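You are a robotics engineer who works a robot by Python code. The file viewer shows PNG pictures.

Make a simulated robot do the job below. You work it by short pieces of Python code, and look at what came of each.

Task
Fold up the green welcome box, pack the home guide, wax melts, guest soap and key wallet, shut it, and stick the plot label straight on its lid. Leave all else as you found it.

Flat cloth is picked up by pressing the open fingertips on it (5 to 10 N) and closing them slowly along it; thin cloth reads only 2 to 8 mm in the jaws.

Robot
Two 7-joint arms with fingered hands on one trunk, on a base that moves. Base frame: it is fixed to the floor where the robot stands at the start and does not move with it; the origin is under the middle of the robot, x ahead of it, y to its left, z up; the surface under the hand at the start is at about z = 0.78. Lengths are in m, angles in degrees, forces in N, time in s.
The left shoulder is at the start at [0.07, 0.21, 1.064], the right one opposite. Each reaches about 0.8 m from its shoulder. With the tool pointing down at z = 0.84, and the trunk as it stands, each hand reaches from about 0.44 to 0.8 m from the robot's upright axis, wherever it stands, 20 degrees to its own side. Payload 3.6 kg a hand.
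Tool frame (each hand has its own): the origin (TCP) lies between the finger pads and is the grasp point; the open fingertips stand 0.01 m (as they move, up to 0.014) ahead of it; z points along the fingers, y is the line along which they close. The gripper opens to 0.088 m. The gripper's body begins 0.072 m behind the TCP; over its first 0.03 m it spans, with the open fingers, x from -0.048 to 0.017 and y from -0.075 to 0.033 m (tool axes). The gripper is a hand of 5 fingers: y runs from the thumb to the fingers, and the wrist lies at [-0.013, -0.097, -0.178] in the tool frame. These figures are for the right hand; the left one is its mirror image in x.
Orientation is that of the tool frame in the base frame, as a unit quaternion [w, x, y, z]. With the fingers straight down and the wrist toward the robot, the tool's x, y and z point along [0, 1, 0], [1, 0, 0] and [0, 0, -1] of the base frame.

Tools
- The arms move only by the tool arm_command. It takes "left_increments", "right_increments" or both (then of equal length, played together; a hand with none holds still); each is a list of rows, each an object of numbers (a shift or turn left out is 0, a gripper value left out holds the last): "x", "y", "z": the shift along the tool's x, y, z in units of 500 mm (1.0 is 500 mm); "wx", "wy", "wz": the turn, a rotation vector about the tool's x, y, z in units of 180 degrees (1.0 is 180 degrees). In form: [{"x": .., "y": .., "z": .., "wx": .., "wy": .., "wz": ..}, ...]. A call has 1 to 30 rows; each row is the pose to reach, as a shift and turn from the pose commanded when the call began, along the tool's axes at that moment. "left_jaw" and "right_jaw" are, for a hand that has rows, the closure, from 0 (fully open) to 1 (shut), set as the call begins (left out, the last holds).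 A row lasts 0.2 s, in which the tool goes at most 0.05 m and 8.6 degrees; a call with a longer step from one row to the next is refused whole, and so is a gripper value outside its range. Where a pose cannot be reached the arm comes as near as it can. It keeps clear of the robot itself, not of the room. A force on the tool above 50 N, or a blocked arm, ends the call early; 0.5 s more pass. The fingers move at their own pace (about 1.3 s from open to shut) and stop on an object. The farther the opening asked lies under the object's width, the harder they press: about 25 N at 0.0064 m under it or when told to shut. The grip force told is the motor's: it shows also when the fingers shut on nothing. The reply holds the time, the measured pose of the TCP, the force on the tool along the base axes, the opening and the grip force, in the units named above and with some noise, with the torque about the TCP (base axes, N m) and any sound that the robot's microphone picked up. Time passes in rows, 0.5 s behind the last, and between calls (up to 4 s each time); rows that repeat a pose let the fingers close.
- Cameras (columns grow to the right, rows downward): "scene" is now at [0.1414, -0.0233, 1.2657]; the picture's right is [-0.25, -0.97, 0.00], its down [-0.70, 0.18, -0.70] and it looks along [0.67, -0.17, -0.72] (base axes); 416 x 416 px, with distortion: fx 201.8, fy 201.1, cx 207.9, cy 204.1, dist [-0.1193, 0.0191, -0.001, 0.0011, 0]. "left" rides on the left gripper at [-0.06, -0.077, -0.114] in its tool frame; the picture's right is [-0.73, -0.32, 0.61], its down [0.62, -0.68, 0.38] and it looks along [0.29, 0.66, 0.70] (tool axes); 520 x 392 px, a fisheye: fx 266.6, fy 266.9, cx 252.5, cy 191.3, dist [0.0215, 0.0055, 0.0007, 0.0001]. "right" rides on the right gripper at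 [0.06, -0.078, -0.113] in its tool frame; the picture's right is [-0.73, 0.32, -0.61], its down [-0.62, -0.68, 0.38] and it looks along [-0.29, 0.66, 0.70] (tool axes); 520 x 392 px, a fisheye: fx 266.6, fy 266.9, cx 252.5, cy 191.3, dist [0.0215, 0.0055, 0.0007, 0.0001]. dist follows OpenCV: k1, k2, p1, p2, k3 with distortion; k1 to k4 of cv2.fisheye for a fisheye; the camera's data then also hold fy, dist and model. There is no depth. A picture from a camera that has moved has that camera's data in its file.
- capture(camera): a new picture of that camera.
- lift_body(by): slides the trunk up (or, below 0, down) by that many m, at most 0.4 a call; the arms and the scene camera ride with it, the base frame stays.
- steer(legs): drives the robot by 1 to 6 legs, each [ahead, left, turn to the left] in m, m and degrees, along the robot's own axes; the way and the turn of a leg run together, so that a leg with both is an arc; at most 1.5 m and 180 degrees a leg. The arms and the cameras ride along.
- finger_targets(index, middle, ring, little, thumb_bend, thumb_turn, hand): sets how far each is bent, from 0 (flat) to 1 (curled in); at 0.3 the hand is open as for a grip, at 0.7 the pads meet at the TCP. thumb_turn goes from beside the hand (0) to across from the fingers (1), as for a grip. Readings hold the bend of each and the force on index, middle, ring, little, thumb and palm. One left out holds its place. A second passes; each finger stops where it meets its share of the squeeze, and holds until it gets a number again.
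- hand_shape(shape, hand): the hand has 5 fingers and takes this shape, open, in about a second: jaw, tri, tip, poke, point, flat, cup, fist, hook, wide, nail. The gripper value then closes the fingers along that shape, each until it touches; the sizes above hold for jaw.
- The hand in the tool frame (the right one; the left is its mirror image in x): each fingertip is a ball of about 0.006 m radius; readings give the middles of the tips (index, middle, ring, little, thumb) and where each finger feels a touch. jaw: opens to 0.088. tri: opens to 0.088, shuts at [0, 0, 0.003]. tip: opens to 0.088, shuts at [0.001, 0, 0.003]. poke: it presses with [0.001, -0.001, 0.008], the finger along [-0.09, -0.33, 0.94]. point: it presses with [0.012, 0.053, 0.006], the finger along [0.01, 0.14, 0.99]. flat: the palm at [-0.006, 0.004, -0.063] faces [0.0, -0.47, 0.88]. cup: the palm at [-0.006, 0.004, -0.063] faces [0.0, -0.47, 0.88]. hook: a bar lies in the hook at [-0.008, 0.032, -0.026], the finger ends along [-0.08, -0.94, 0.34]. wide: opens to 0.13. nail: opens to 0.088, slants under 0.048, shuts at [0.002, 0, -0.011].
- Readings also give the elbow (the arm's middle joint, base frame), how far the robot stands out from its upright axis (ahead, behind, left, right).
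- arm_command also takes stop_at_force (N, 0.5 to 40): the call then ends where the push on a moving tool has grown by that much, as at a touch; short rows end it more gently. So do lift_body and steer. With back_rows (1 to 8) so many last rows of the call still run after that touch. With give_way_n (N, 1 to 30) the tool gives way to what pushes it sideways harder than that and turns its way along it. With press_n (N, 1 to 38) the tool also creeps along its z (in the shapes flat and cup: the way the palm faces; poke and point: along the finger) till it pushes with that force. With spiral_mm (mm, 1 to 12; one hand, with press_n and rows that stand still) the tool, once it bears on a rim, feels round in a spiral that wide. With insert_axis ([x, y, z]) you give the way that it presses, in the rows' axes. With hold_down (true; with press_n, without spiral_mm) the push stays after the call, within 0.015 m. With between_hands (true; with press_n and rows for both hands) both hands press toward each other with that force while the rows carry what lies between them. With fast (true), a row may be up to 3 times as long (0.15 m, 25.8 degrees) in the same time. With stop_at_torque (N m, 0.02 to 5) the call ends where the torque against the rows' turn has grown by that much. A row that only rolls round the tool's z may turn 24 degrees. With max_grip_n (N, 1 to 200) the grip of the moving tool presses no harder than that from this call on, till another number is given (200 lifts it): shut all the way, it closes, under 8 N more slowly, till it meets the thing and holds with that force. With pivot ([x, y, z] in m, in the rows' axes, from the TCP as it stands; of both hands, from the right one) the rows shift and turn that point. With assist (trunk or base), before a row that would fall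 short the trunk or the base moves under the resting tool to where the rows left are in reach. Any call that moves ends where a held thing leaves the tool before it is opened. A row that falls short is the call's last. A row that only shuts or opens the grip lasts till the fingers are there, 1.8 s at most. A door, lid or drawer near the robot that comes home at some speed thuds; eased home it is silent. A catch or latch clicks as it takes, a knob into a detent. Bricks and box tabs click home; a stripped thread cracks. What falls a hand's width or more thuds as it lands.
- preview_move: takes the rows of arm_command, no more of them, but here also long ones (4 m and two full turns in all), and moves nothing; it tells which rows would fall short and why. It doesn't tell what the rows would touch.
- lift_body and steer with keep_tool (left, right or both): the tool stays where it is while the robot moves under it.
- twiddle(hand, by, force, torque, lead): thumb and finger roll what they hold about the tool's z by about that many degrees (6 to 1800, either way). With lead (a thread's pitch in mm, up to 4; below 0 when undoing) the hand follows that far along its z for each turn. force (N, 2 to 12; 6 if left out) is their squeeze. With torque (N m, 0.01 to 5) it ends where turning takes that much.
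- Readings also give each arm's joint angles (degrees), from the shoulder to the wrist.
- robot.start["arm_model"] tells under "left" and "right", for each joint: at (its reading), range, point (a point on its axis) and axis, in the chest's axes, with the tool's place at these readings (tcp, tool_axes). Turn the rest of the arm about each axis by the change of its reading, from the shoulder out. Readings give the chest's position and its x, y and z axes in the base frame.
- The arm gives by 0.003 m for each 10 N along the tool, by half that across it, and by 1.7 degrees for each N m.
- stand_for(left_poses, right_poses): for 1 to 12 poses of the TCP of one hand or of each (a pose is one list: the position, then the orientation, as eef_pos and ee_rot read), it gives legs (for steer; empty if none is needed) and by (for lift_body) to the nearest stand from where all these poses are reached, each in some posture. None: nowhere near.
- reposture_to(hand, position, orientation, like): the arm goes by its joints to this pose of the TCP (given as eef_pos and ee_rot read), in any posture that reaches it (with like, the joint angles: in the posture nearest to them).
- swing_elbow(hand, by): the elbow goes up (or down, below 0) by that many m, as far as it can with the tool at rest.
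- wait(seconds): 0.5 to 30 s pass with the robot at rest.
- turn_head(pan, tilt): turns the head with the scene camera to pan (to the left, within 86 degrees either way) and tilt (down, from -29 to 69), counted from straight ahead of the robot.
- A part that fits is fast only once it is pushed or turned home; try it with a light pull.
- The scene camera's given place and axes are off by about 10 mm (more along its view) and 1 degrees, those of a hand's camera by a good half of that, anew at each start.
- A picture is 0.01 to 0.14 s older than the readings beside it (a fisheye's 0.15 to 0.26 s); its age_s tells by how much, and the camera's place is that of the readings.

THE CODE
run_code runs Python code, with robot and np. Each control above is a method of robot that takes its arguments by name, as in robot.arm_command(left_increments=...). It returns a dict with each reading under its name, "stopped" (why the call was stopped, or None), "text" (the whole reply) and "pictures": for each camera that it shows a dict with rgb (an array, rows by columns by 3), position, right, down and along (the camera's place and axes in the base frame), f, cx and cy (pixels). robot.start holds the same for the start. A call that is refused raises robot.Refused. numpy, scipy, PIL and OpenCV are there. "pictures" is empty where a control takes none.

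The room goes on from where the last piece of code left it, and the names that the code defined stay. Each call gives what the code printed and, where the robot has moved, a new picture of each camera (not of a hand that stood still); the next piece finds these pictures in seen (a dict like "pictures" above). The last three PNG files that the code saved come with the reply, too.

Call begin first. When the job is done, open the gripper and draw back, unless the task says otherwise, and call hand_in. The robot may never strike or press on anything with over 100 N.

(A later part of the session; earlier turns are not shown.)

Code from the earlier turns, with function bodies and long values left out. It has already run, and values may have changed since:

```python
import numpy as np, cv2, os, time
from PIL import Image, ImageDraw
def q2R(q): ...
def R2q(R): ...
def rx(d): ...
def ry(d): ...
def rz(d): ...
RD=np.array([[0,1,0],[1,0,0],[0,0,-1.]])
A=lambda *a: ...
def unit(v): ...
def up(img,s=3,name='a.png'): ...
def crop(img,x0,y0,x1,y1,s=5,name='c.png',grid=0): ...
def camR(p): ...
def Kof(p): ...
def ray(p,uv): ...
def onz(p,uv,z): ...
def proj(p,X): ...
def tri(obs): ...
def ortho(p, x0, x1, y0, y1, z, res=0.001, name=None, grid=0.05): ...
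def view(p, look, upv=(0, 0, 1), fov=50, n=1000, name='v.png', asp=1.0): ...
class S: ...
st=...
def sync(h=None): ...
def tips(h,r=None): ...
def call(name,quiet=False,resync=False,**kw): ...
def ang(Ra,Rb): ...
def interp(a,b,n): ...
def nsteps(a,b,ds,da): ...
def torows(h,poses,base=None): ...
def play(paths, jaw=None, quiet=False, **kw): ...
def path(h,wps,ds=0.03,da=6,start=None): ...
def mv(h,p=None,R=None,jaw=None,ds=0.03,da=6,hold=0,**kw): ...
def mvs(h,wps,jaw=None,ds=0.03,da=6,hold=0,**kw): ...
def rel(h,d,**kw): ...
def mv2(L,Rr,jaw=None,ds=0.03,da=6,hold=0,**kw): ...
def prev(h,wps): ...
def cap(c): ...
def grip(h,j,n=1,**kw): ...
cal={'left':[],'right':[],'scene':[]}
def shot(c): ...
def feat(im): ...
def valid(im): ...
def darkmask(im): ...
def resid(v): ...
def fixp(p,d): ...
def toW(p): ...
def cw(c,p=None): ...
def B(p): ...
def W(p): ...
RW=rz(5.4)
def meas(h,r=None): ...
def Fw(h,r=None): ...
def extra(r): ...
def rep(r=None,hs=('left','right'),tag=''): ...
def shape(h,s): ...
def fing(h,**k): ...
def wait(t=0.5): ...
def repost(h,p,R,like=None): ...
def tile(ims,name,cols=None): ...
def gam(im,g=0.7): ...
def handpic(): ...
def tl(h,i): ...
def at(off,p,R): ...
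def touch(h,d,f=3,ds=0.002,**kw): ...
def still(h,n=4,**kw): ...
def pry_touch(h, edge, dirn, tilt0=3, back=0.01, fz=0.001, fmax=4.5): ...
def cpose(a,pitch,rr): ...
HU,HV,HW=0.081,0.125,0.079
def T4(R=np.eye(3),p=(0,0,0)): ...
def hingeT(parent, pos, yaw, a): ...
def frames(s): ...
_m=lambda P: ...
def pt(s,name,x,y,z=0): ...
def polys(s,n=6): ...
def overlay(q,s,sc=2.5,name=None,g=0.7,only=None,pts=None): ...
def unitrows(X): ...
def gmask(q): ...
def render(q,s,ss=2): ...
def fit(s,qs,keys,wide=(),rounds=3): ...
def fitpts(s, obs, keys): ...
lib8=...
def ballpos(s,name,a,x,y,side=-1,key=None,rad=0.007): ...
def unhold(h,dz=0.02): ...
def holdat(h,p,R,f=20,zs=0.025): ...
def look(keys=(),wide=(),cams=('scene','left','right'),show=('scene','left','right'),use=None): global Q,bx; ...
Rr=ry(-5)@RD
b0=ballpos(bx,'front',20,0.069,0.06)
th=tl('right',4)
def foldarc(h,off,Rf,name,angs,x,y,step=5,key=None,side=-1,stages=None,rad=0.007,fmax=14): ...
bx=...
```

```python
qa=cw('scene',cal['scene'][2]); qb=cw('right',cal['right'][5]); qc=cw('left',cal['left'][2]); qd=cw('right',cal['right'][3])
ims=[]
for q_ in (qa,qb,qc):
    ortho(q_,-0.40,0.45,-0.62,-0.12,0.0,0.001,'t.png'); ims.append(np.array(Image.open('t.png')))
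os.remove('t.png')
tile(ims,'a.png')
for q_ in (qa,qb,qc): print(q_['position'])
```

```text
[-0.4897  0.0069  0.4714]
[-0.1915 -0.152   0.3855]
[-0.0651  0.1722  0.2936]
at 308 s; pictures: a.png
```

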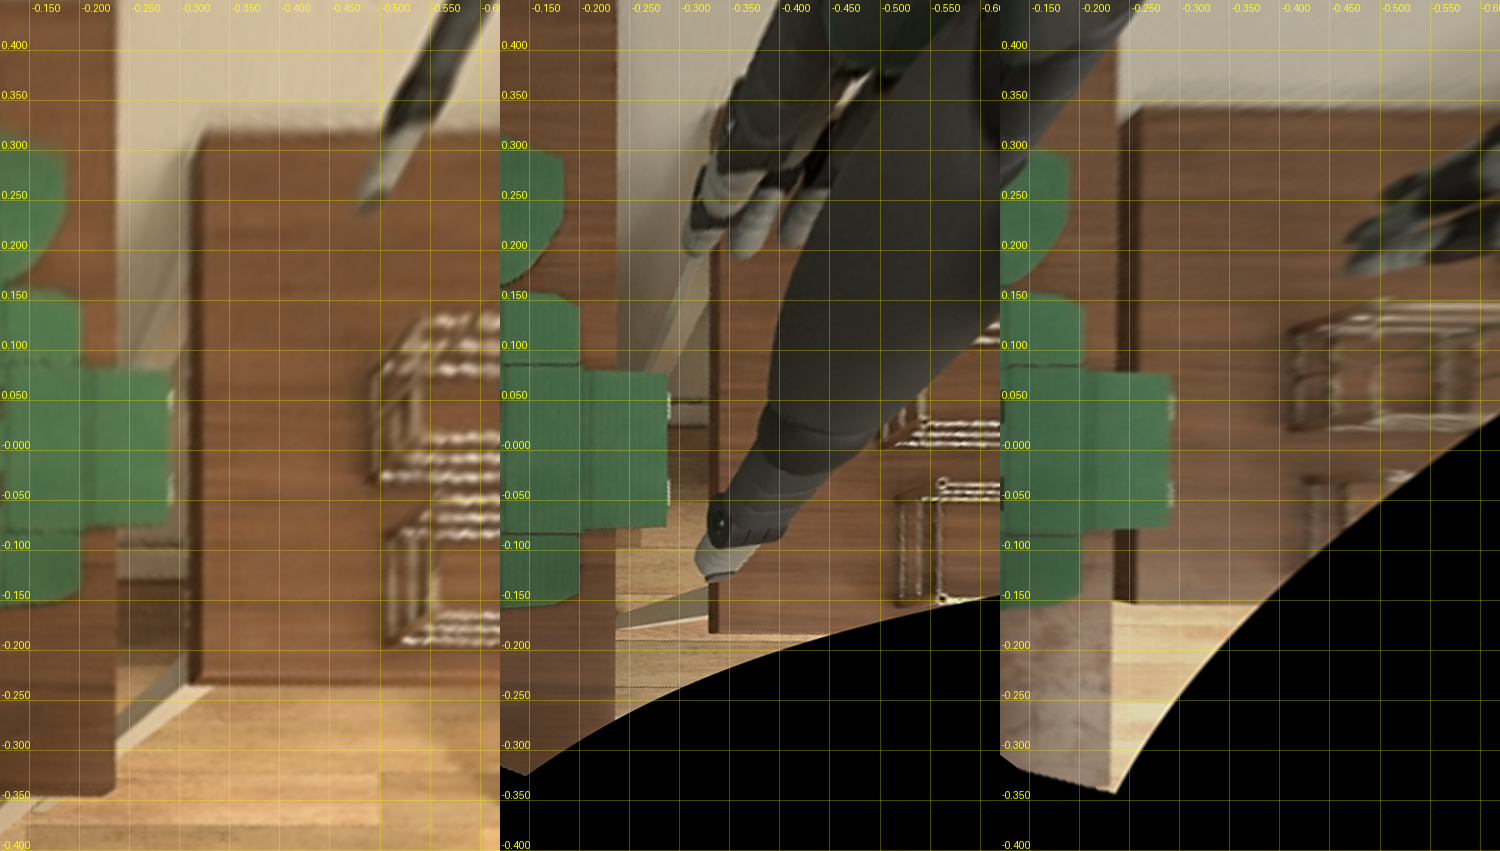

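```python
r=mv('right',[-0.12,-0.25,0.20],rz(20)@RD,quiet=True)
sync('left'); r=rel('left',[-0.01,0,0.025],ds=0.01)
Rl=rz(-20)@ry(-1)@RD
r=mv('left',[0.005,0.0,0.035],Rl)
touch('left',[0,0,-0.033],3)
r=still('left',6,press_n=10)
p0,R0=st.cmd['left']; print(p0)
def dragto(h,target,f=10,ds=0.008,da=2.0):
    p0,R0=st.cmd[h]; c0=A(bx['u'],bx['v'],0); c1=A(target[0],target[1],0); dy=target[2]-bx['yaw']
    n=max(int(np.ceil(np.linalg.norm(c1-c0)/ds)),int(np.ceil(abs(dy)/da)),1)
    ps=[(c0+(c1-c0)*t+rz(dy*t)@(p0-c0),rz(dy*t)@R0) for t in np.arange(1,n+1)/n]
    r=play({h:ps+[ps[-1]]},press_n=f)
    bx.update(u=target[0],v=target[1],yaw=target[2]); return r
dragto('left',(-0.035,-0.015,-14))
look(['u','v','yaw'],show=('scene',))
```

```text
!! off left [-0.0024  0.001  -0.0061] 1.3
 L [0.0268 0.0467 0.0286] F [ 0.5  0.6 -0.3] gap 0.0814 ff [0.0, 0.0, 0.0, 0.0, 0.0, 0.1]
 L [ 0.0036 -0.0014  0.0352] F [ 0.6 -0.5  0.1] gap 0.0814 ff [0.0, 0.0, 0.1, 0.1, 0.1, 0.0]
 L [ 0.0048 -0.0003  0.0119] F [ 0.1 -0.7  1.4] gap 0.0814 ff [0.0, 0.3, 0.0, 0.0, 0.1, 0.1]
   >> stopped in row 16 (left hand): the force on the tool changed by as much as was asked; the commanded pose now lies on the row's line, as far along as the tool got
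 L [ 0.0047 -0.0012  0.012 ] F [-2.6  1.   9.8] gap 0.0805 ff [0.0, 8.5, 0.1, 0.0, 2.0, 0.0]
[ 0.0047 -0.0012  0.012 ]
 L [-0.0354 -0.0149  0.0109] F [ 5.2  1.3 11.4] gap 0.077 ff [0.1, 4.3, 0.0, 0.0, 9.2, 0.0]
fit 7731 {'u': 0.0025, 'v': -0.0017, 'yaw': 2.2}
at 325 s; pictures: scene, right, left, o_scene.png
```

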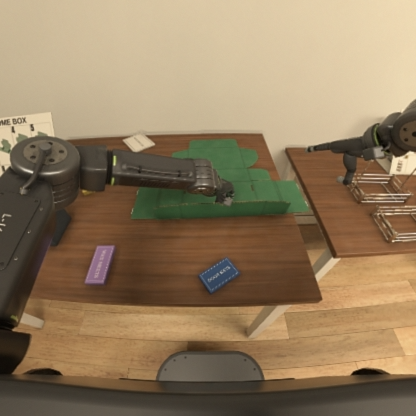

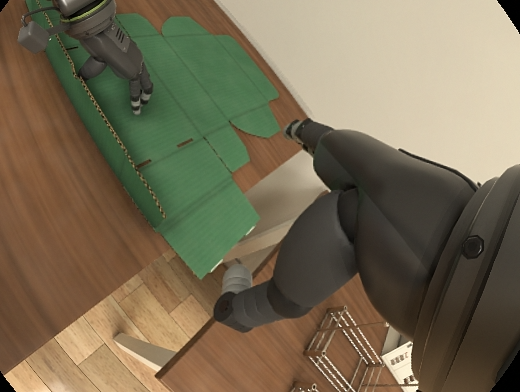

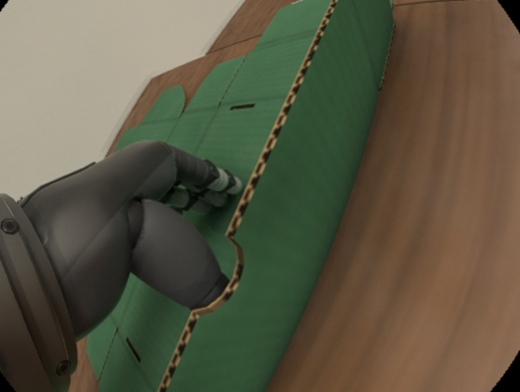

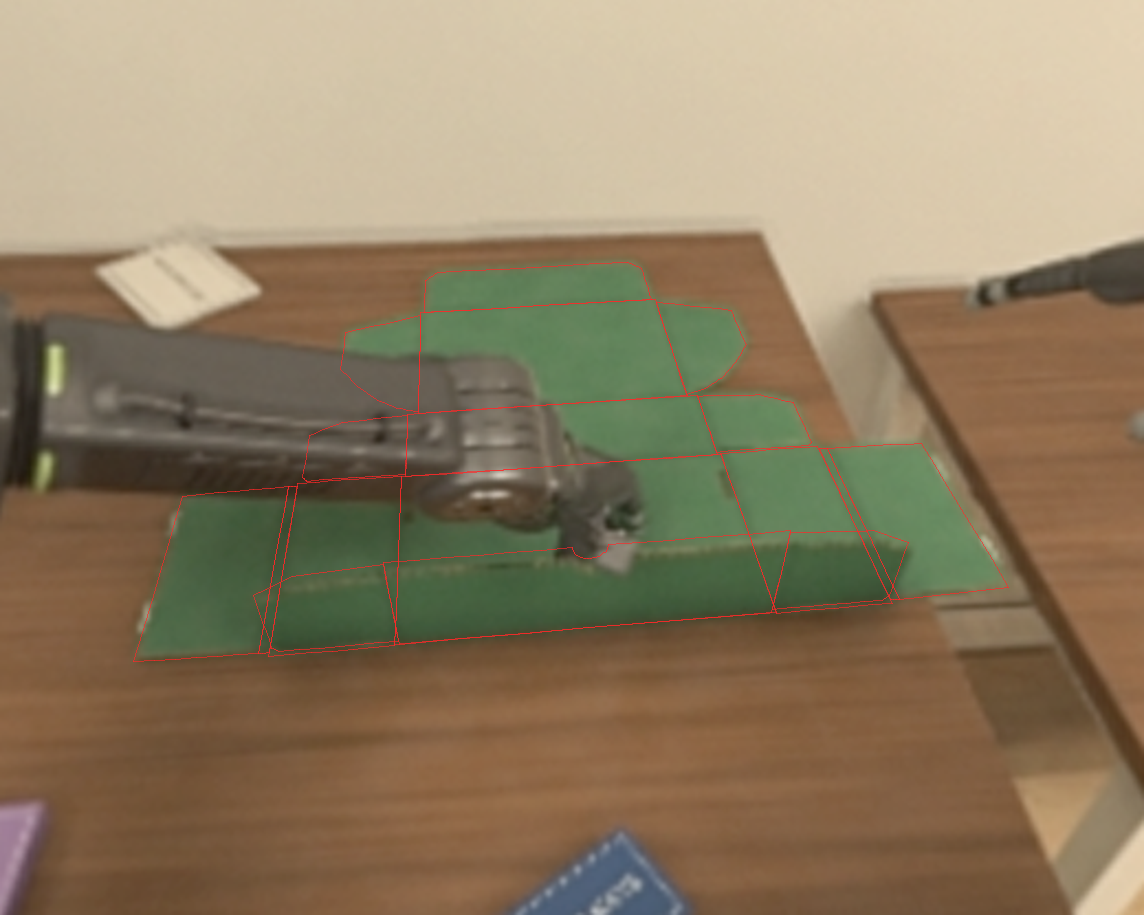

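```python
sync('left'); r=rel('left',[0.008,0,0.004],ds=0.01); sync('left')
r=rel('left',[0.0,0,0.10]); sync('left')
look(['u','v','yaw','front'],show=())
g=pt(bx,'front',0.052,0.045); print(g)
Rl=rz(bx['yaw'])@RD
r=mv('left',g+A(0,0,0.06),Rl,jaw=0.4,hold=2)
r=mv('left',g,ds=0.015,hold=1)
r=grip('left',1.0,6,max_grip_n=20)
print(tips('left'))
look(show=('right',))
```

```text
!! off left [-0.0025 -0.0004 -0.0044] 0.2
 L [-0.0299 -0.0153  0.0105] F [-0.8  0.3  1.6] gap 0.0812 ff [0.0, 1.7, 0.0, 0.0, 0.2, 0.0]
 L [-0.0281 -0.0149  0.1093] F [ 0.3 -0.   0.2] gap 0.0826 ff [0.1, 0.0, 0.0, 0.0, 0.0, 0.1]
fit 5969 {'u': 0.0025, 'v': -0.0027, 'yaw': 2.3, 'front': 75.8}
[-0.0894 -0.0515  0.0514]
 L [-0.0891 -0.0497  0.114 ] F [-0.1  0.4 -0.4] gap 0.0529 ff [0.0, 0.0, 0.0, 0.0, 0.1, 0.1]
 L [-0.0898 -0.051   0.0529] F [-0.7  0.1 -0.1] gap 0.0529 ff [0.0, 0.1, 0.1, 0.0, 0.1, 0.0]
 L [-0.0897 -0.0511  0.0528] F [ 0.9  0.  -0.3] gap 0.0004 ff [9.0, 5.8, 3.0, 0.0, 17.7, 0.1]
[[-0.087  -0.053   0.0511]
 [-0.087  -0.0412  0.0499]
 [-0.089  -0.0279  0.0527]
 [-0.0575 -0.0137  0.0623]
 [-0.0965 -0.0513  0.0506]]
at 337 s; pictures: scene, left, o_right.png
```

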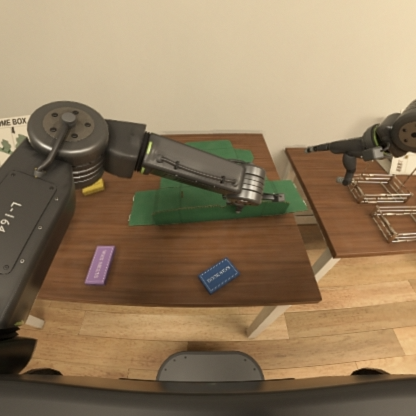

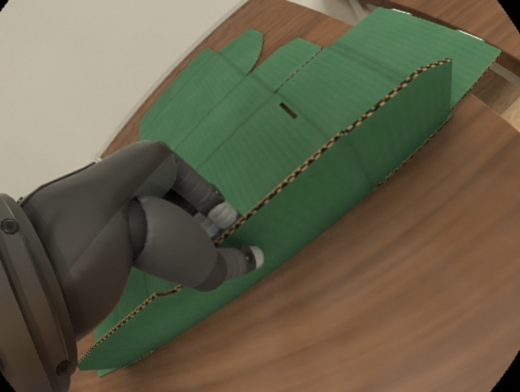

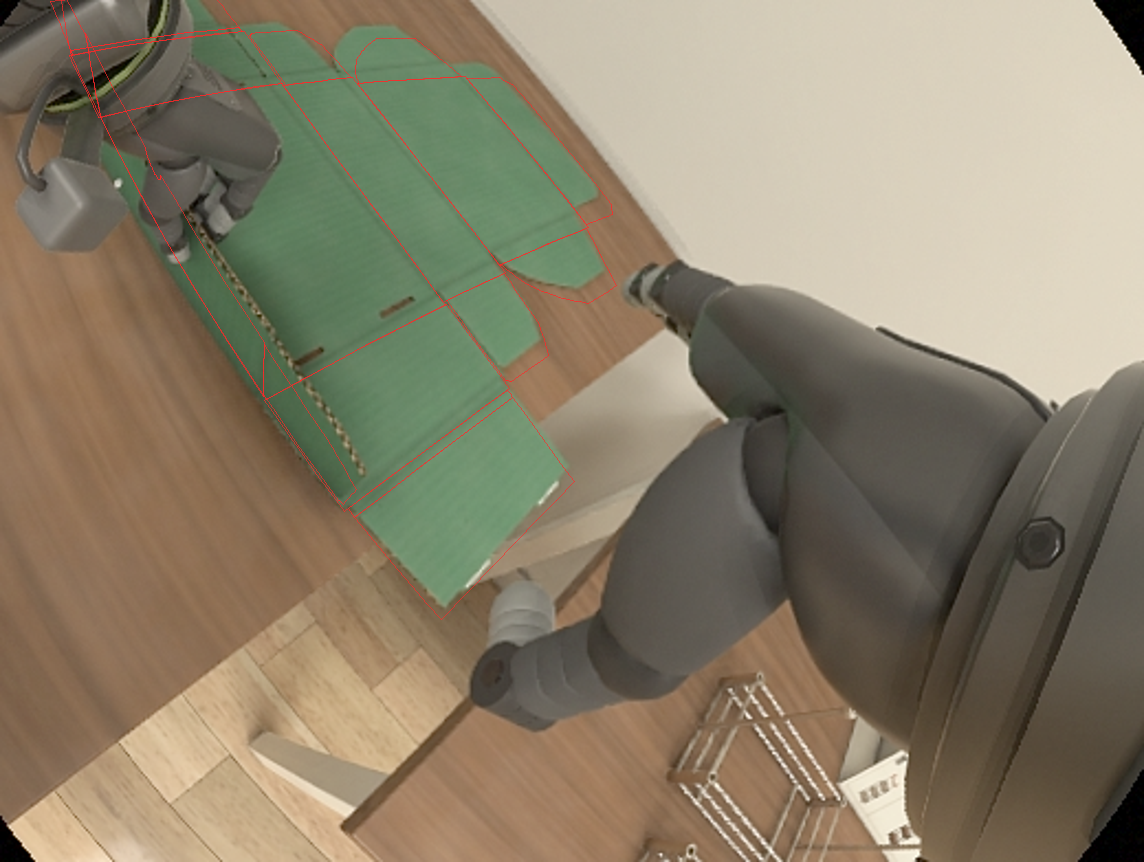

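```python
bx['front']=88
look(['u','v','yaw'],show=())
def dragto(h,target,ds=0.008,da=2.0,dz=0):
    p0,R0=st.cmd[h]; c0=A(bx['u'],bx['v'],0); c1=A(target[0],target[1],0); dy=target[2]-bx['yaw']
    n=max(int(np.ceil(np.linalg.norm(c1-c0)/ds)),int(np.ceil(abs(dy)/da)),1)
    ps=[(c0+(c1-c0)*t+rz(dy*t)@(p0-c0)+A(0,0,dz),rz(dy*t)@R0) for t in np.arange(1,n+1)/n]
    r=play({h:ps+[ps[-1]]*2})
    bx.update(u=target[0],v=target[1],yaw=target[2]); return r
dragto('left',(-0.04,-0.02,-15),dz=0.002)
look(['u','v','yaw'],show=('scene',))
```

```text
fit 8609 {'u': -0.0065, 'v': 0.0023, 'yaw': 5.4}
 L [-0.1364 -0.0416  0.0561] F [ 0.5 -0.2 -0.2] gap 0.0004 ff [13.7, 3.9, 0.0, 0.0, 17.6, 0.0]
fit 9209 {'u': -0.048, 'v': 0.0095, 'yaw': 1.3}
at 340 s; pictures: scene, left, o_scene.png
```

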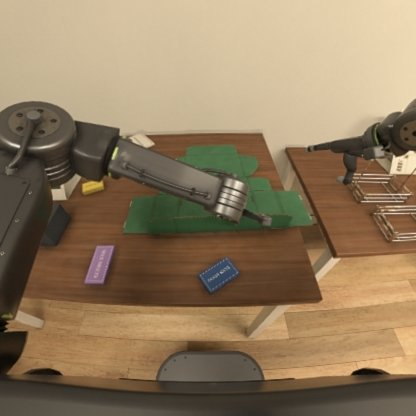

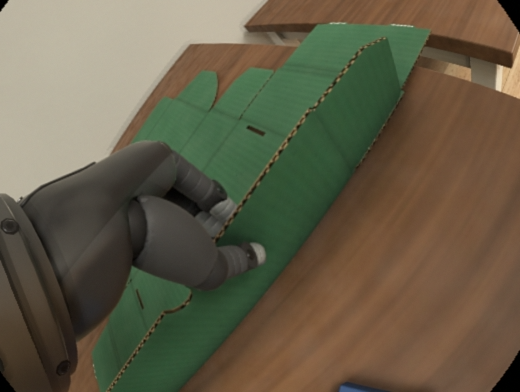

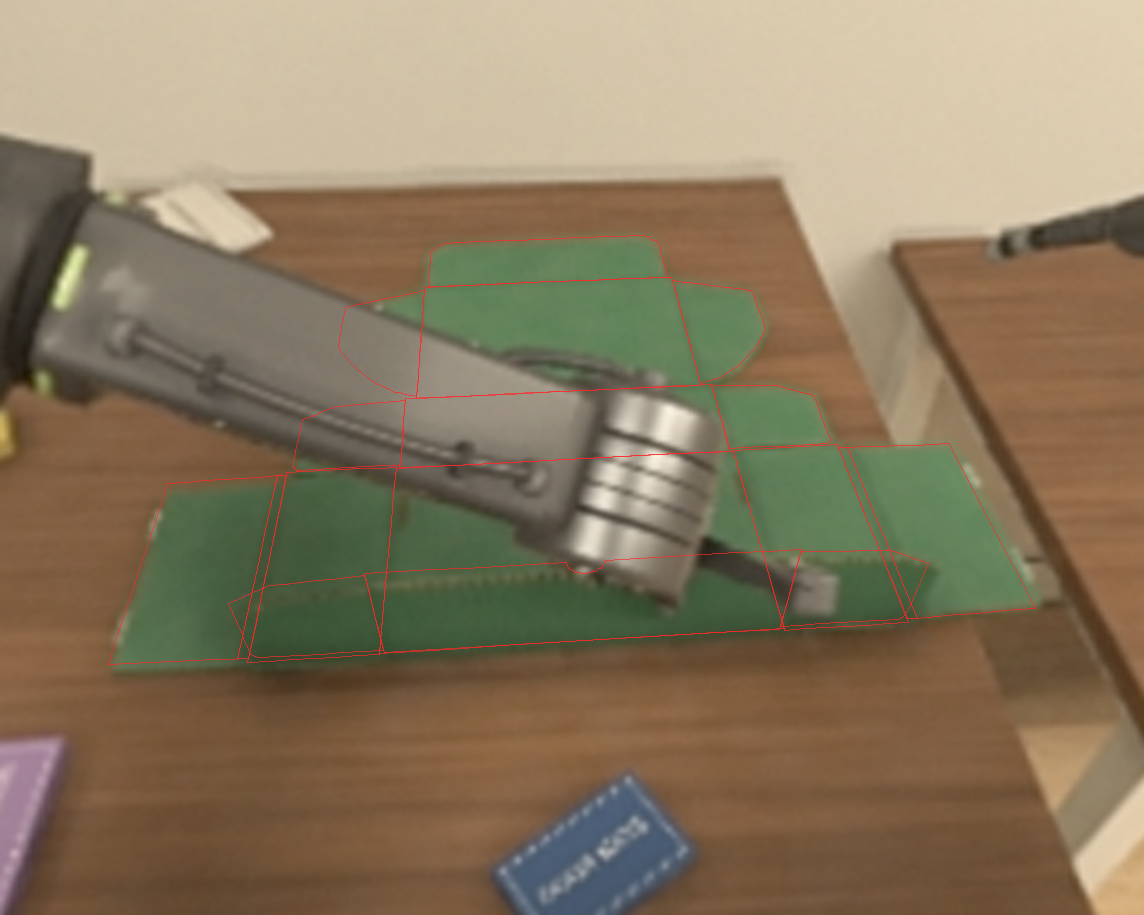

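```python
shape('right','poke'); wait(1.0)
ix=tl('right',0); print(ix)
c=pt(bx,'iR',0.064,0.0)[:2]; e=pt(bx,'floor',0.078+0.012,-0.272); print(e)
Rr=rz(10)@RD
print(prev('right',[at(ix,[e[0],e[1],0.05],Rr),at(ix,[e[0],e[1],-0.004],Rr)]))
r=mvs('right',[at(ix,[e[0],e[1],0.06],Rr)],hold=1)
r=mv('right',*at(ix,[e[0],e[1],-0.004],Rr),ds=0.01,hold=2)
look(['u','v','yaw','front'],show=('right',))
```

```text
[ 0.0026 -0.0001  0.0036]
[ 0.0482 -0.2604  0.001 ]
every row is in reach
 R [ 0.0491 -0.266   0.0613] F [-0.2  0.4 -0.5] gap 0.0 ff [0.0, 0.0, 0.1, 0.0, 0.0, 0.1]
 R [ 0.0474 -0.2639 -0.0018] F [-0.6 -0.   0.2] gap 0.0 ff [0.0, 0.0, 0.0, 0.0, 0.0, 0.0]
fit 20629 {'u': -0.0523, 'v': -0.0117, 'yaw': -7.6, 'front': 92.8}
at 349 s; pictures: scene, right, o_right.png
```

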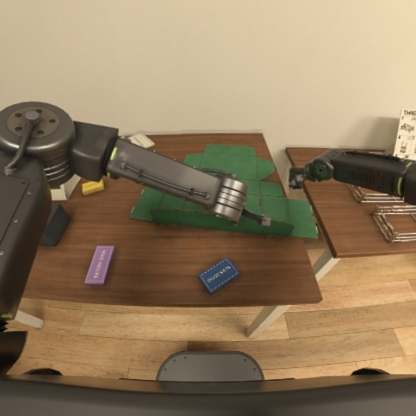

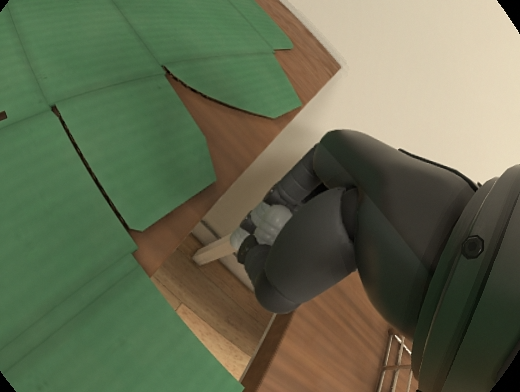

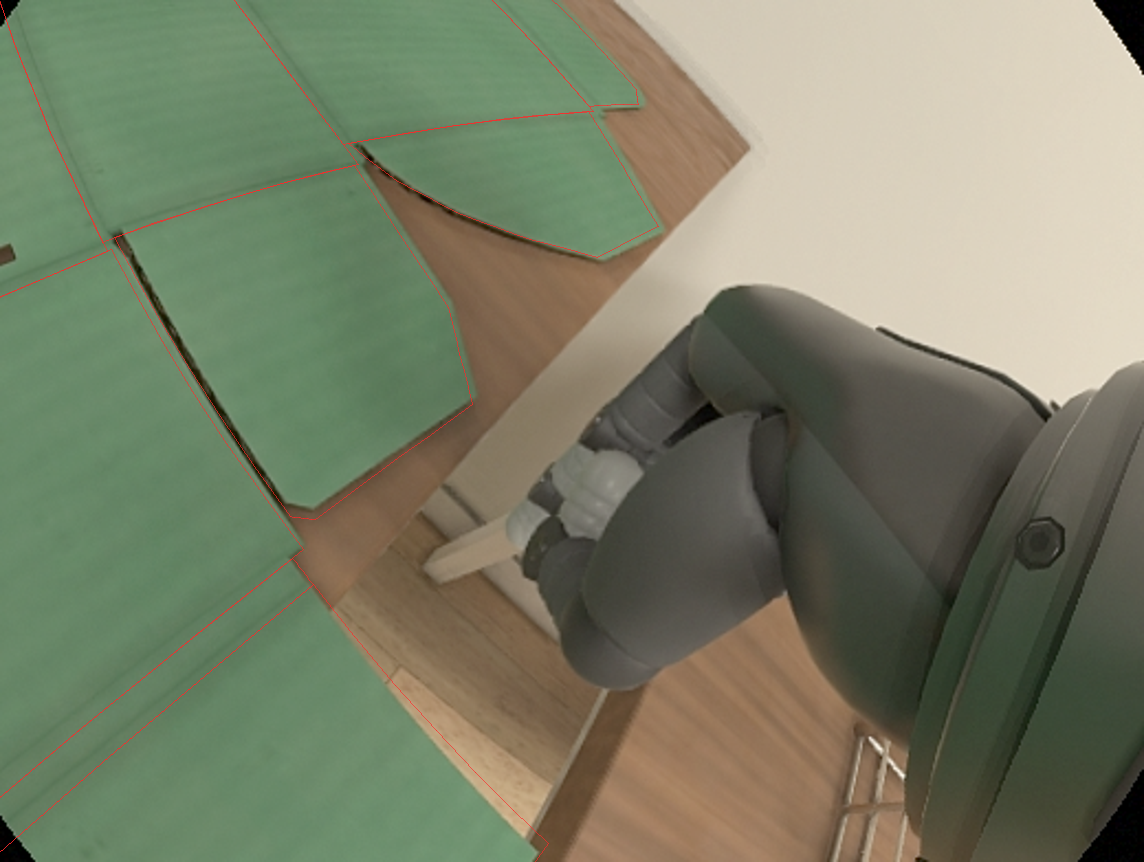

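```python
bx['front']=88
pL,RLc=st.cmd['left']
T0=frames(bx)['floor']; pl_loc=T0[:3,:3].T@(pL-T0[:3,3]); print(pl_loc)
tgt=dict(u=-0.08,v=-0.035,yaw=-30)
Ls=[];Rs=[]
n=22; y0=np.degrees(np.arctan2(RLc[1,1],RLc[0,1])); print(y0)
first=at(ix,pt(bx,'floor',0.078+0.009,-0.268)*[1,1,0]+[0,0,-0.004],Rr)
r=mv('right',*first,ds=0.01,quiet=True)
for t in np.arange(1,n+1)/n:
    s={**bx,**{k:bx[k]+(tgt[k]-bx[k])*t for k in tgt}}
    Ls.append((pt(s,'floor',*pl_loc),rz(y0+(-36-y0)*t)@RD))
    Rs.append(at(ix,pt(s,'floor',0.078+0.006,-0.268)*[1,1,0]+[0,0,-0.004],Rr))
r=play({'left':Ls+[Ls[-1]]*2,'right':Rs+[Rs[-1]]*2})
bx.update(tgt)
r=rel('right',[0.02,-0.01,0.0],quiet=True); r=rel('right',[0,0,0.10],quiet=True)
look(['u','v','yaw'],show=('scene',))
```

```text
[-0.0795 -0.0407  0.0524]
-18.062500000000004
 L [-0.169  -0.0295  0.0546] F [-1.4  0.1  0. ] gap 0.0002 ff [8.1, 3.4, 4.9, 0.0, 17.2, 0.0]
 R [-0.1419 -0.3126 -0.001 ] F [ 0.4  0.6 -0.3] gap 0.0 ff [0.7, 0.0, 0.0, 0.0, 0.1, 0.0]
fit 13622 {'u': -0.076, 'v': -0.0295, 'yaw': -27.5}
at 357 s; pictures: scene, right, left, o_scene.png
```

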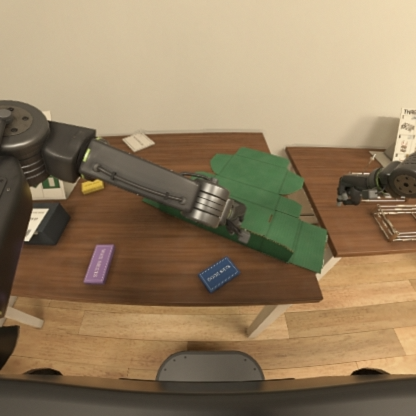

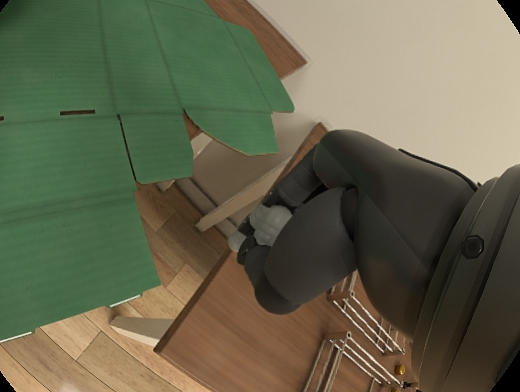

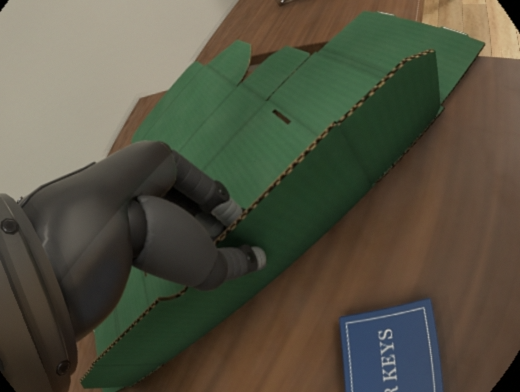

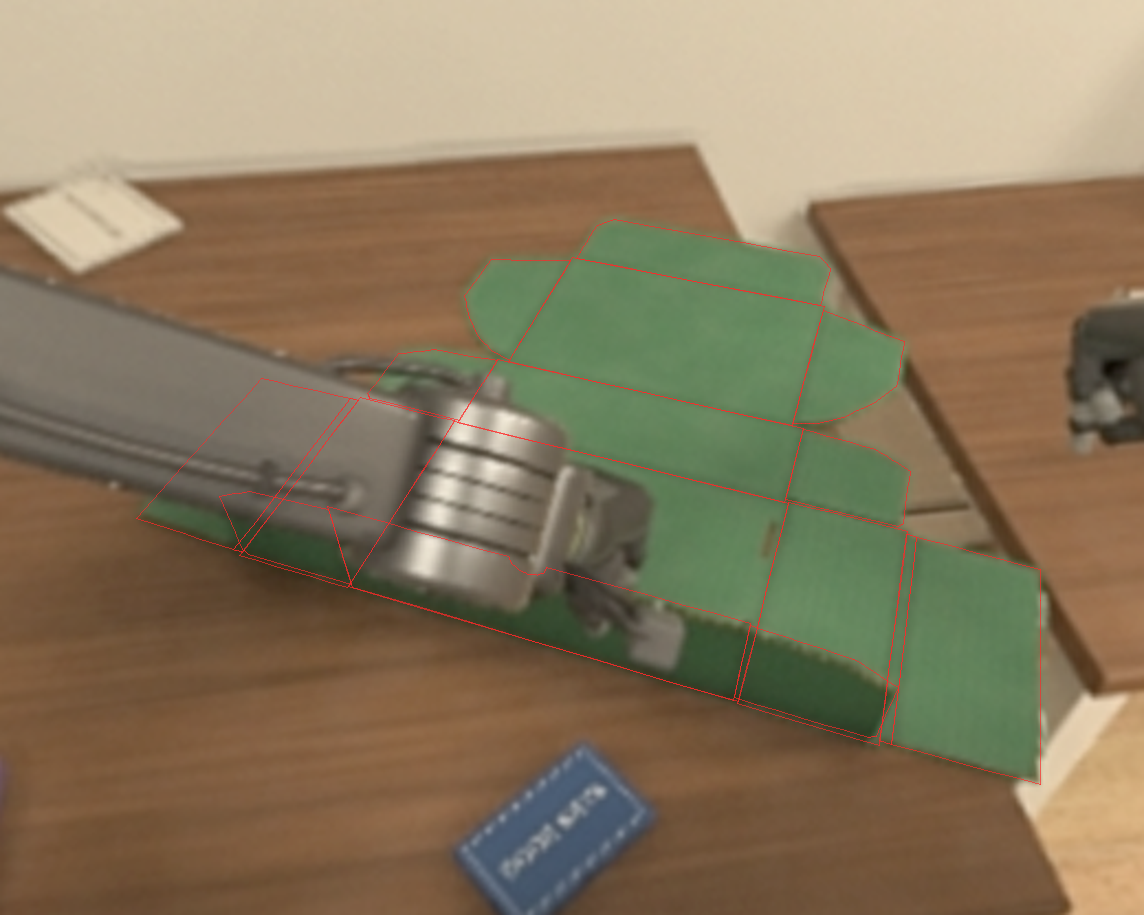

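```python
r=grip('left',0.5,3,quiet=True)
r=rel('left',[0,0,0.09],quiet=True)
r=mv('right',[-0.10,-0.36,0.14],rz(45)@RD)
shape('right','point'); wait(0.5); fing('right',index=0.0); wait(1.5)
ix=tl('right',0); print(st.r['right_fingertips'],st.r['right_bend'])
look(['u','v','yaw','front'],show=())
def lidball(a,s=0.095,t=0.035,bend=None):
    b=12*min(1,max(a,0)/25) if bend is None else bend
    return pt({**bx,'back':a,'lid':b,'dR':0.8*b},'dR',t,s,-0.007)
for yw in (90,75):
    Rr=rz(bx['yaw']+yw)@ry(-22)@RD
    print(prev('right',[at(ix,lidball(a),Rr) for a in (-5,20,50,80,100,120)]))
    def P7(p,R): return B(p).tolist()+R2q(RW@R)
    print(robot.stand_for(right_poses=[P7(*at(ix,lidball(a),Rr)) for a in (-5,20,50,80,100,120)],left_poses=[P7(pt(bx,'floor',-0.01,0.05,0.01),rz(bx['yaw']-15)@RD),P7(pt(bx,'floor',-0.03,0.19,0.01),rz(bx['yaw']-90)@RD)])['text'][-400:])
```

```text
R [-0.1015 -0.362   0.1382] F [-0.6  0.1 -0.2] gap 0.0 ff [0.0, 0.0, 0.1, 0.0, 0.1, 0.0]
[[0.0108, 0.0814, -0.0206], [-0.0076, -0.0066, -0.0487], [-0.0211, -0.0093, -0.0523], [-0.0313, -0.0086, -0.0563], [0.0147, 0.0261, -0.0228]] [0.0, 1.0, 1.0, 1.0, 0.99, 0.87]
fit 11629 {'u': -0.076, 'v': -0.0273, 'yaw': -27.8, 'front': 87.8}
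right hand would fall short: row 1, 2 (row 1: the arm is stretched; short by 0.07 m and 8.0 degrees; another posture of the arm reaches the last pose; with assist the robot looks for a place from which the rows are in reach)
legs: [[0.225, 0.075, 0.0]]
by: -0.1
right hand would fall short: row 1 (row 1: the arm is stretched; short by 0.012 m and 1.0 degrees; another posture of the arm reaches the last pose; with assist the robot looks for a place from which the rows are in reach)
legs: [[0.225, 0.075, 0.0]]
by: 0.0
at 368 s; pictures: scene, right, left
```

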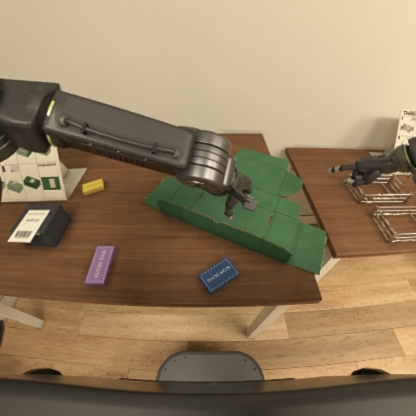

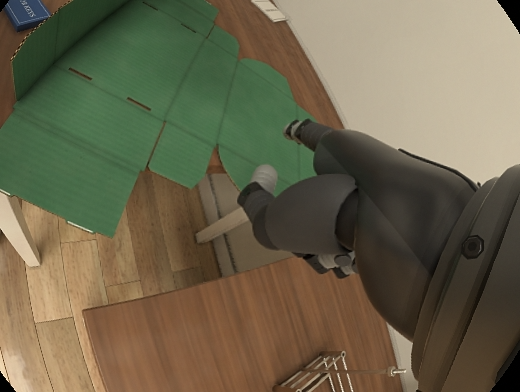

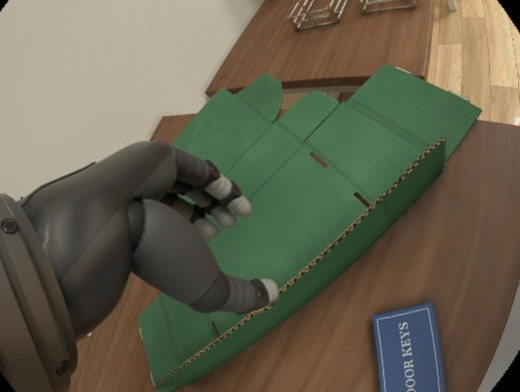

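```python
r=call('steer',legs=[[0.05,0,0]],resync=True); print(r['robot x, y, heading'],W(r['chest position']))
r=call('turn_head',pan=-35,tilt=40); wait(0.5)
qa=cw('scene'); qb=cw('right')
crop(gam(qa['rgb']),130,100,416,330,4,'a.png',grid=20)
crop(gam(qb['rgb']),200,200,520,392,4,'b.png',grid=20)
r=call('turn_head',pan=-5,tilt=48)
for yw in (80,70):
    Rr=rz(bx['yaw']+yw)@ry(-22)@RD
    print(prev('right',[at(ix,lidball(a),Rr) for a in (-5,20,50,80,100,120)]))
```

```text
[0.08, -0.3936, 5.4] [-0.5597  0.0366  0.2937]
every row is in reach
every row is in reach
at 372 s; pictures: scene, right, left, a.png, b.png
```

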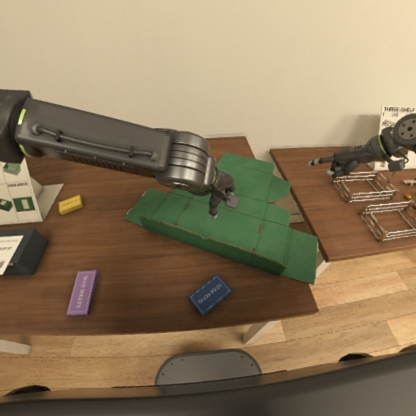

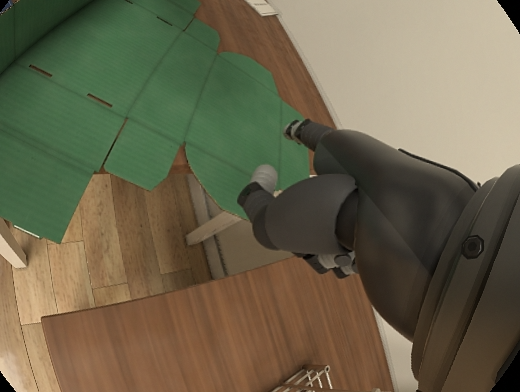

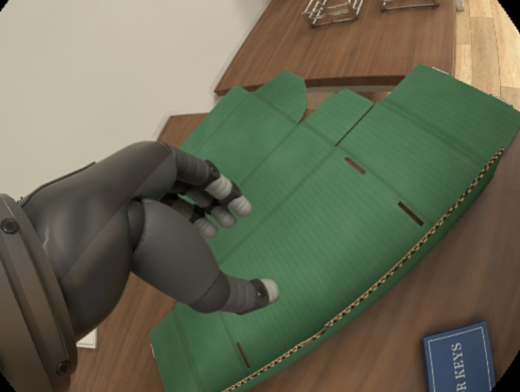

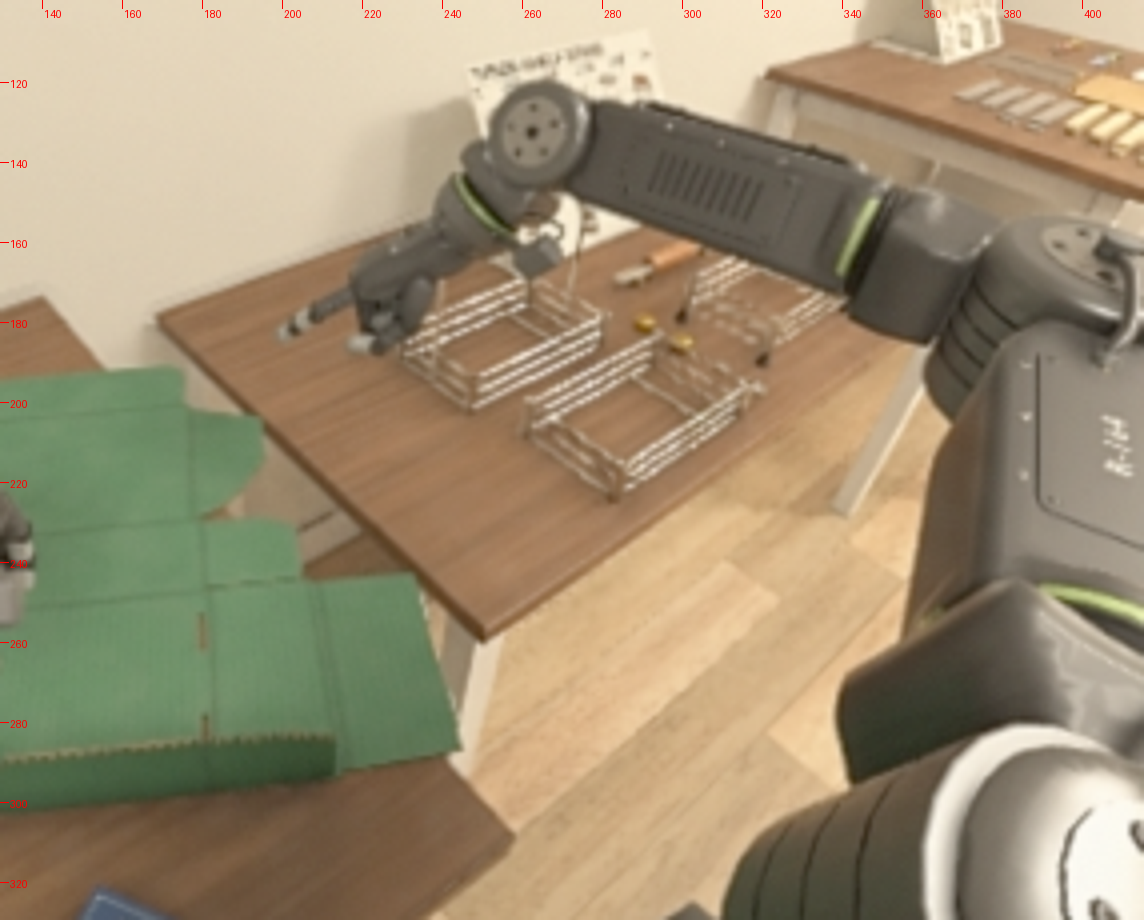

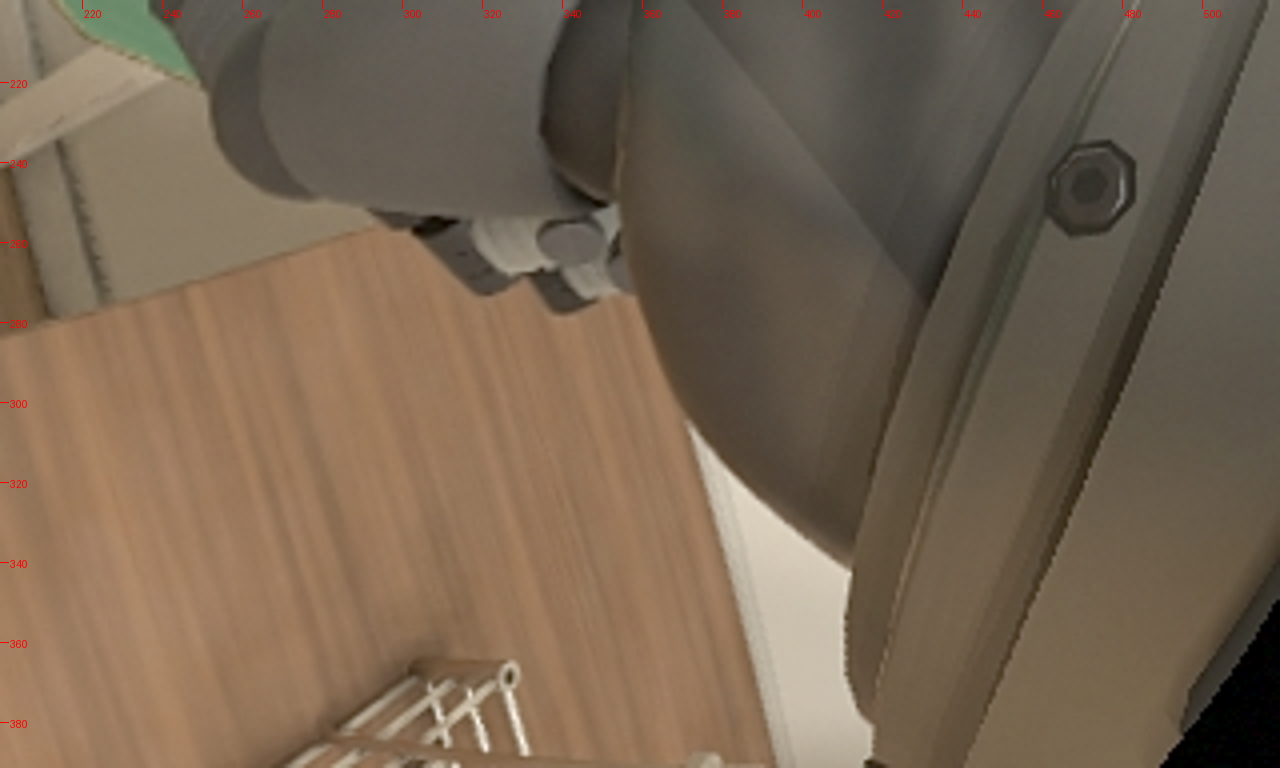

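```python
look(['u','v','yaw','front'],show=())
Rl=rz(bx['yaw']-15)@ry(-1.5)@RD
p=pt(bx,'floor',-0.010,0.025)
r=mv('left',[p[0],p[1],0.12],Rl,jaw=0.1)
r=mv('left',[p[0],p[1],0.03],Rl,ds=0.015,quiet=True)
holdat('left',p,Rl,18)
Rr=rz(bx['yaw']+80)@ry(-22)@RD
s0=pt(bx,'dR',0.10,0.095); s1=pt(bx,'dR',0.035,0.095)
r=mvs('right',[at(ix,[s0[0],s0[1],0.10],Rr),at(ix,[s0[0],s0[1],-0.02],Rr)],ds=0.02)
r=mv('right',*at(ix,[s1[0],s1[1],-0.02],Rr),ds=0.01,hold=2)
print(tips('right')[0],W(st.r['right_elbow']))
look(['u','v','yaw'],show=('right',))
```

```text
fit 9703 {'u': -0.0765, 'v': -0.0283, 'yaw': -27.8, 'front': 86.0}
 L [-0.0772 -0.0008  0.1204] F [-0.7  0.1  0. ] gap 0.0799 ff [0.0, 0.0, 0.0, 0.0, 0.1, 0.1]
 L [-0.0752 -0.0016  0.0121] F [-0.4  0.7  0.5] gap 0.0793 ff [0.0, 0.0, 0.0, 0.1, 0.8, 0.1]
   >> stopped in row 10 (left hand): the force on the tool changed by as much as was asked; the commanded pose now lies on the row's line, as far along as the tool got
 L [-0.0758 -0.0013  0.0116] F [-2.1  1.7 18.4] gap 0.0771 ff [0.0, 7.6, 0.1, 0.0, 10.9, 0.0]
 R [ 0.0151 -0.3948 -0.0694] F [-0.2  0.   0.3] gap 0.0403 ff [0.1, 0.1, 0.0, 0.0, 0.0, 0.0]
 R [ 0.0448 -0.3375 -0.0688] F [-0.6 -1.8 -0.5] gap 0.0413 ff [0.3, 0.0, 0.1, 0.0, 0.1, 0.1]
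[ 0.0778 -0.2782 -0.0164] [-0.2925 -0.3685  0.1697]
fit 12034 {'u': -0.0765, 'v': -0.0273, 'yaw': -27.9}
at 387 s; pictures: scene, right, left, o_right.png
```

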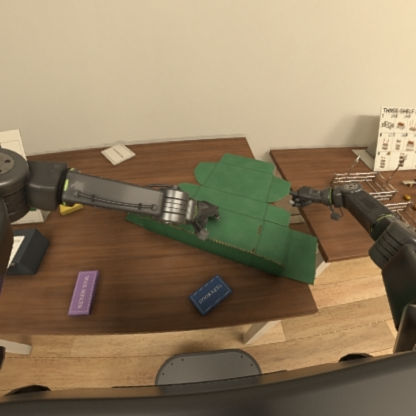

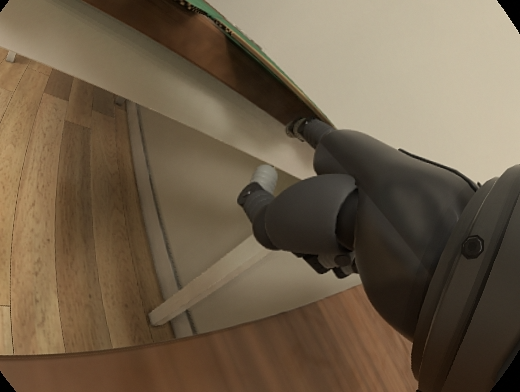

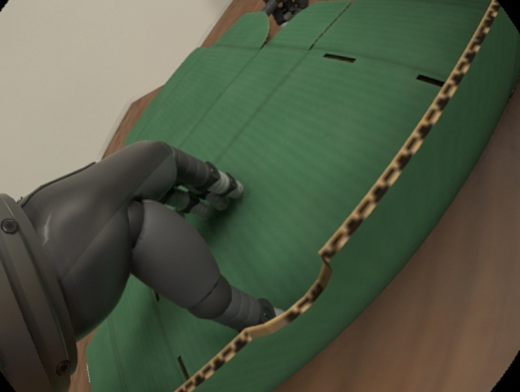

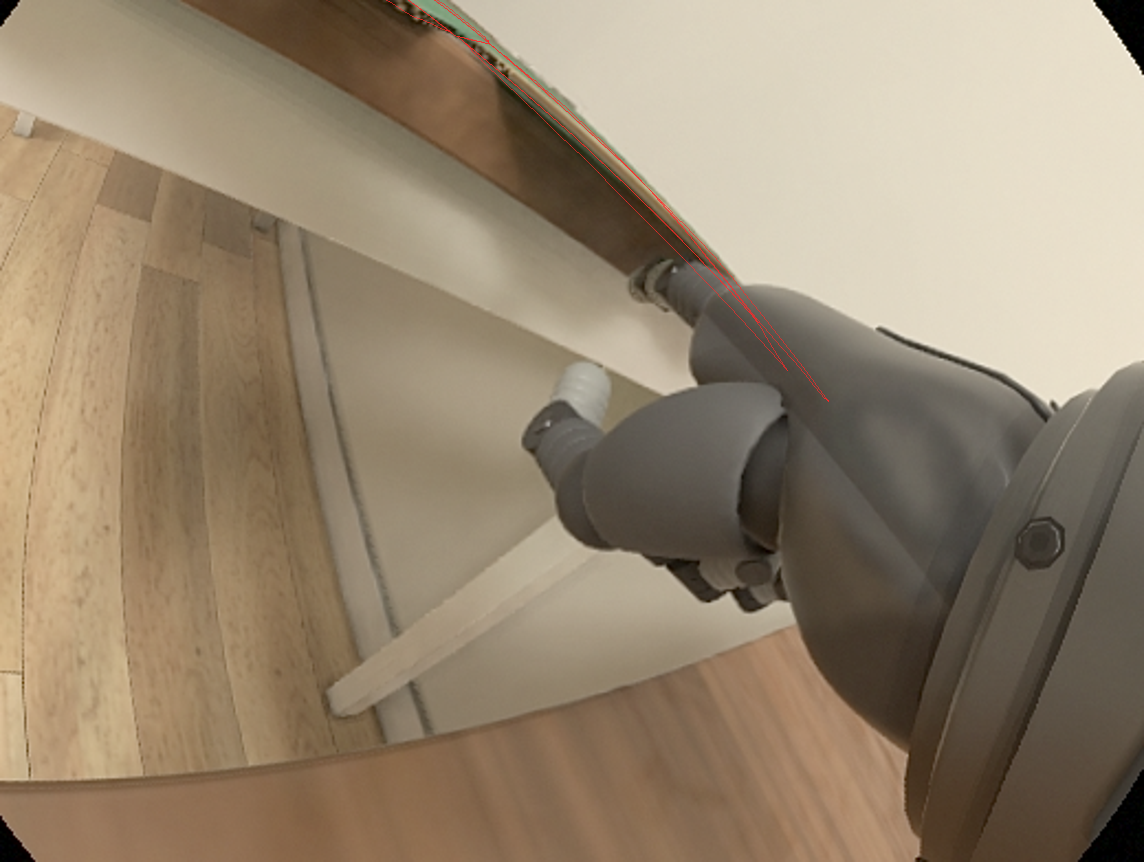

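```python
def Rback(a): return rz(bx['yaw']+80+12*min(1,max(a,0)/60))@ry(-22)@RD
def backarc(angs):
    a0=angs[0]
    for a in angs[1:]:
        n=max(1,int(np.ceil(abs(a-a0)/3)))
        ps=path('right',[at(ix,lidball(t),Rback(t)) for t in np.linspace(a0,a,n+1)[1:]],ds=0.02)
        r=play({'right':ps+[ps[-1]]*2},quiet=True); a0=a
        F=rz(-bx['yaw'])@Fw('right'); c=rz(-bx['yaw'])@(tips('right')[0]-pt(bx,'floor',HU,0))
        print(a,c,F.round(1),'tq',round(c[2]*F[0]-c[0]*F[2],3),r['right_finger forces'],Fw('left').round(1),extra(r))
        if not st.ok or np.linalg.norm(F)>8: return False
    return True
backarc([0,10,25,50])
bx.update(back=50,lid=12,dR=10)
look(['back','lid','dR','tuck','dL'],show=('scene','right'),use=('scene','right'))
```

```text
10 [ 0.1709 -0.1512  0.0317] [ 1.3 -2.3 -1.6] tq 0.314 [1.7, 0.0, 0.0, 0.0, 0.0, 0.0] [-2.4  2.9 17.6] 
25 [ 0.1516 -0.1469  0.0973] [ 0.8  0.2 -1.8] tq 0.349 [1.6, 0.1, 0.0, 0.0, 0.0, 0.1] [-1.5  2.8 17.8] 
50 [ 0.0979 -0.1493  0.1417] [ 2.6 -0.  -0.5] tq 0.417 [1.4, 0.1, 0.0, 0.0, 0.1, 0.0] [-1.5  2.5 18.5] 
fit 3318 {'back': 50.0, 'lid': 11.8, 'dR': 13.5, 'tuck': -4.2, 'dL': -0.8}
at 394 s; pictures: scene, right, o_scene.png, o_right.png
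```

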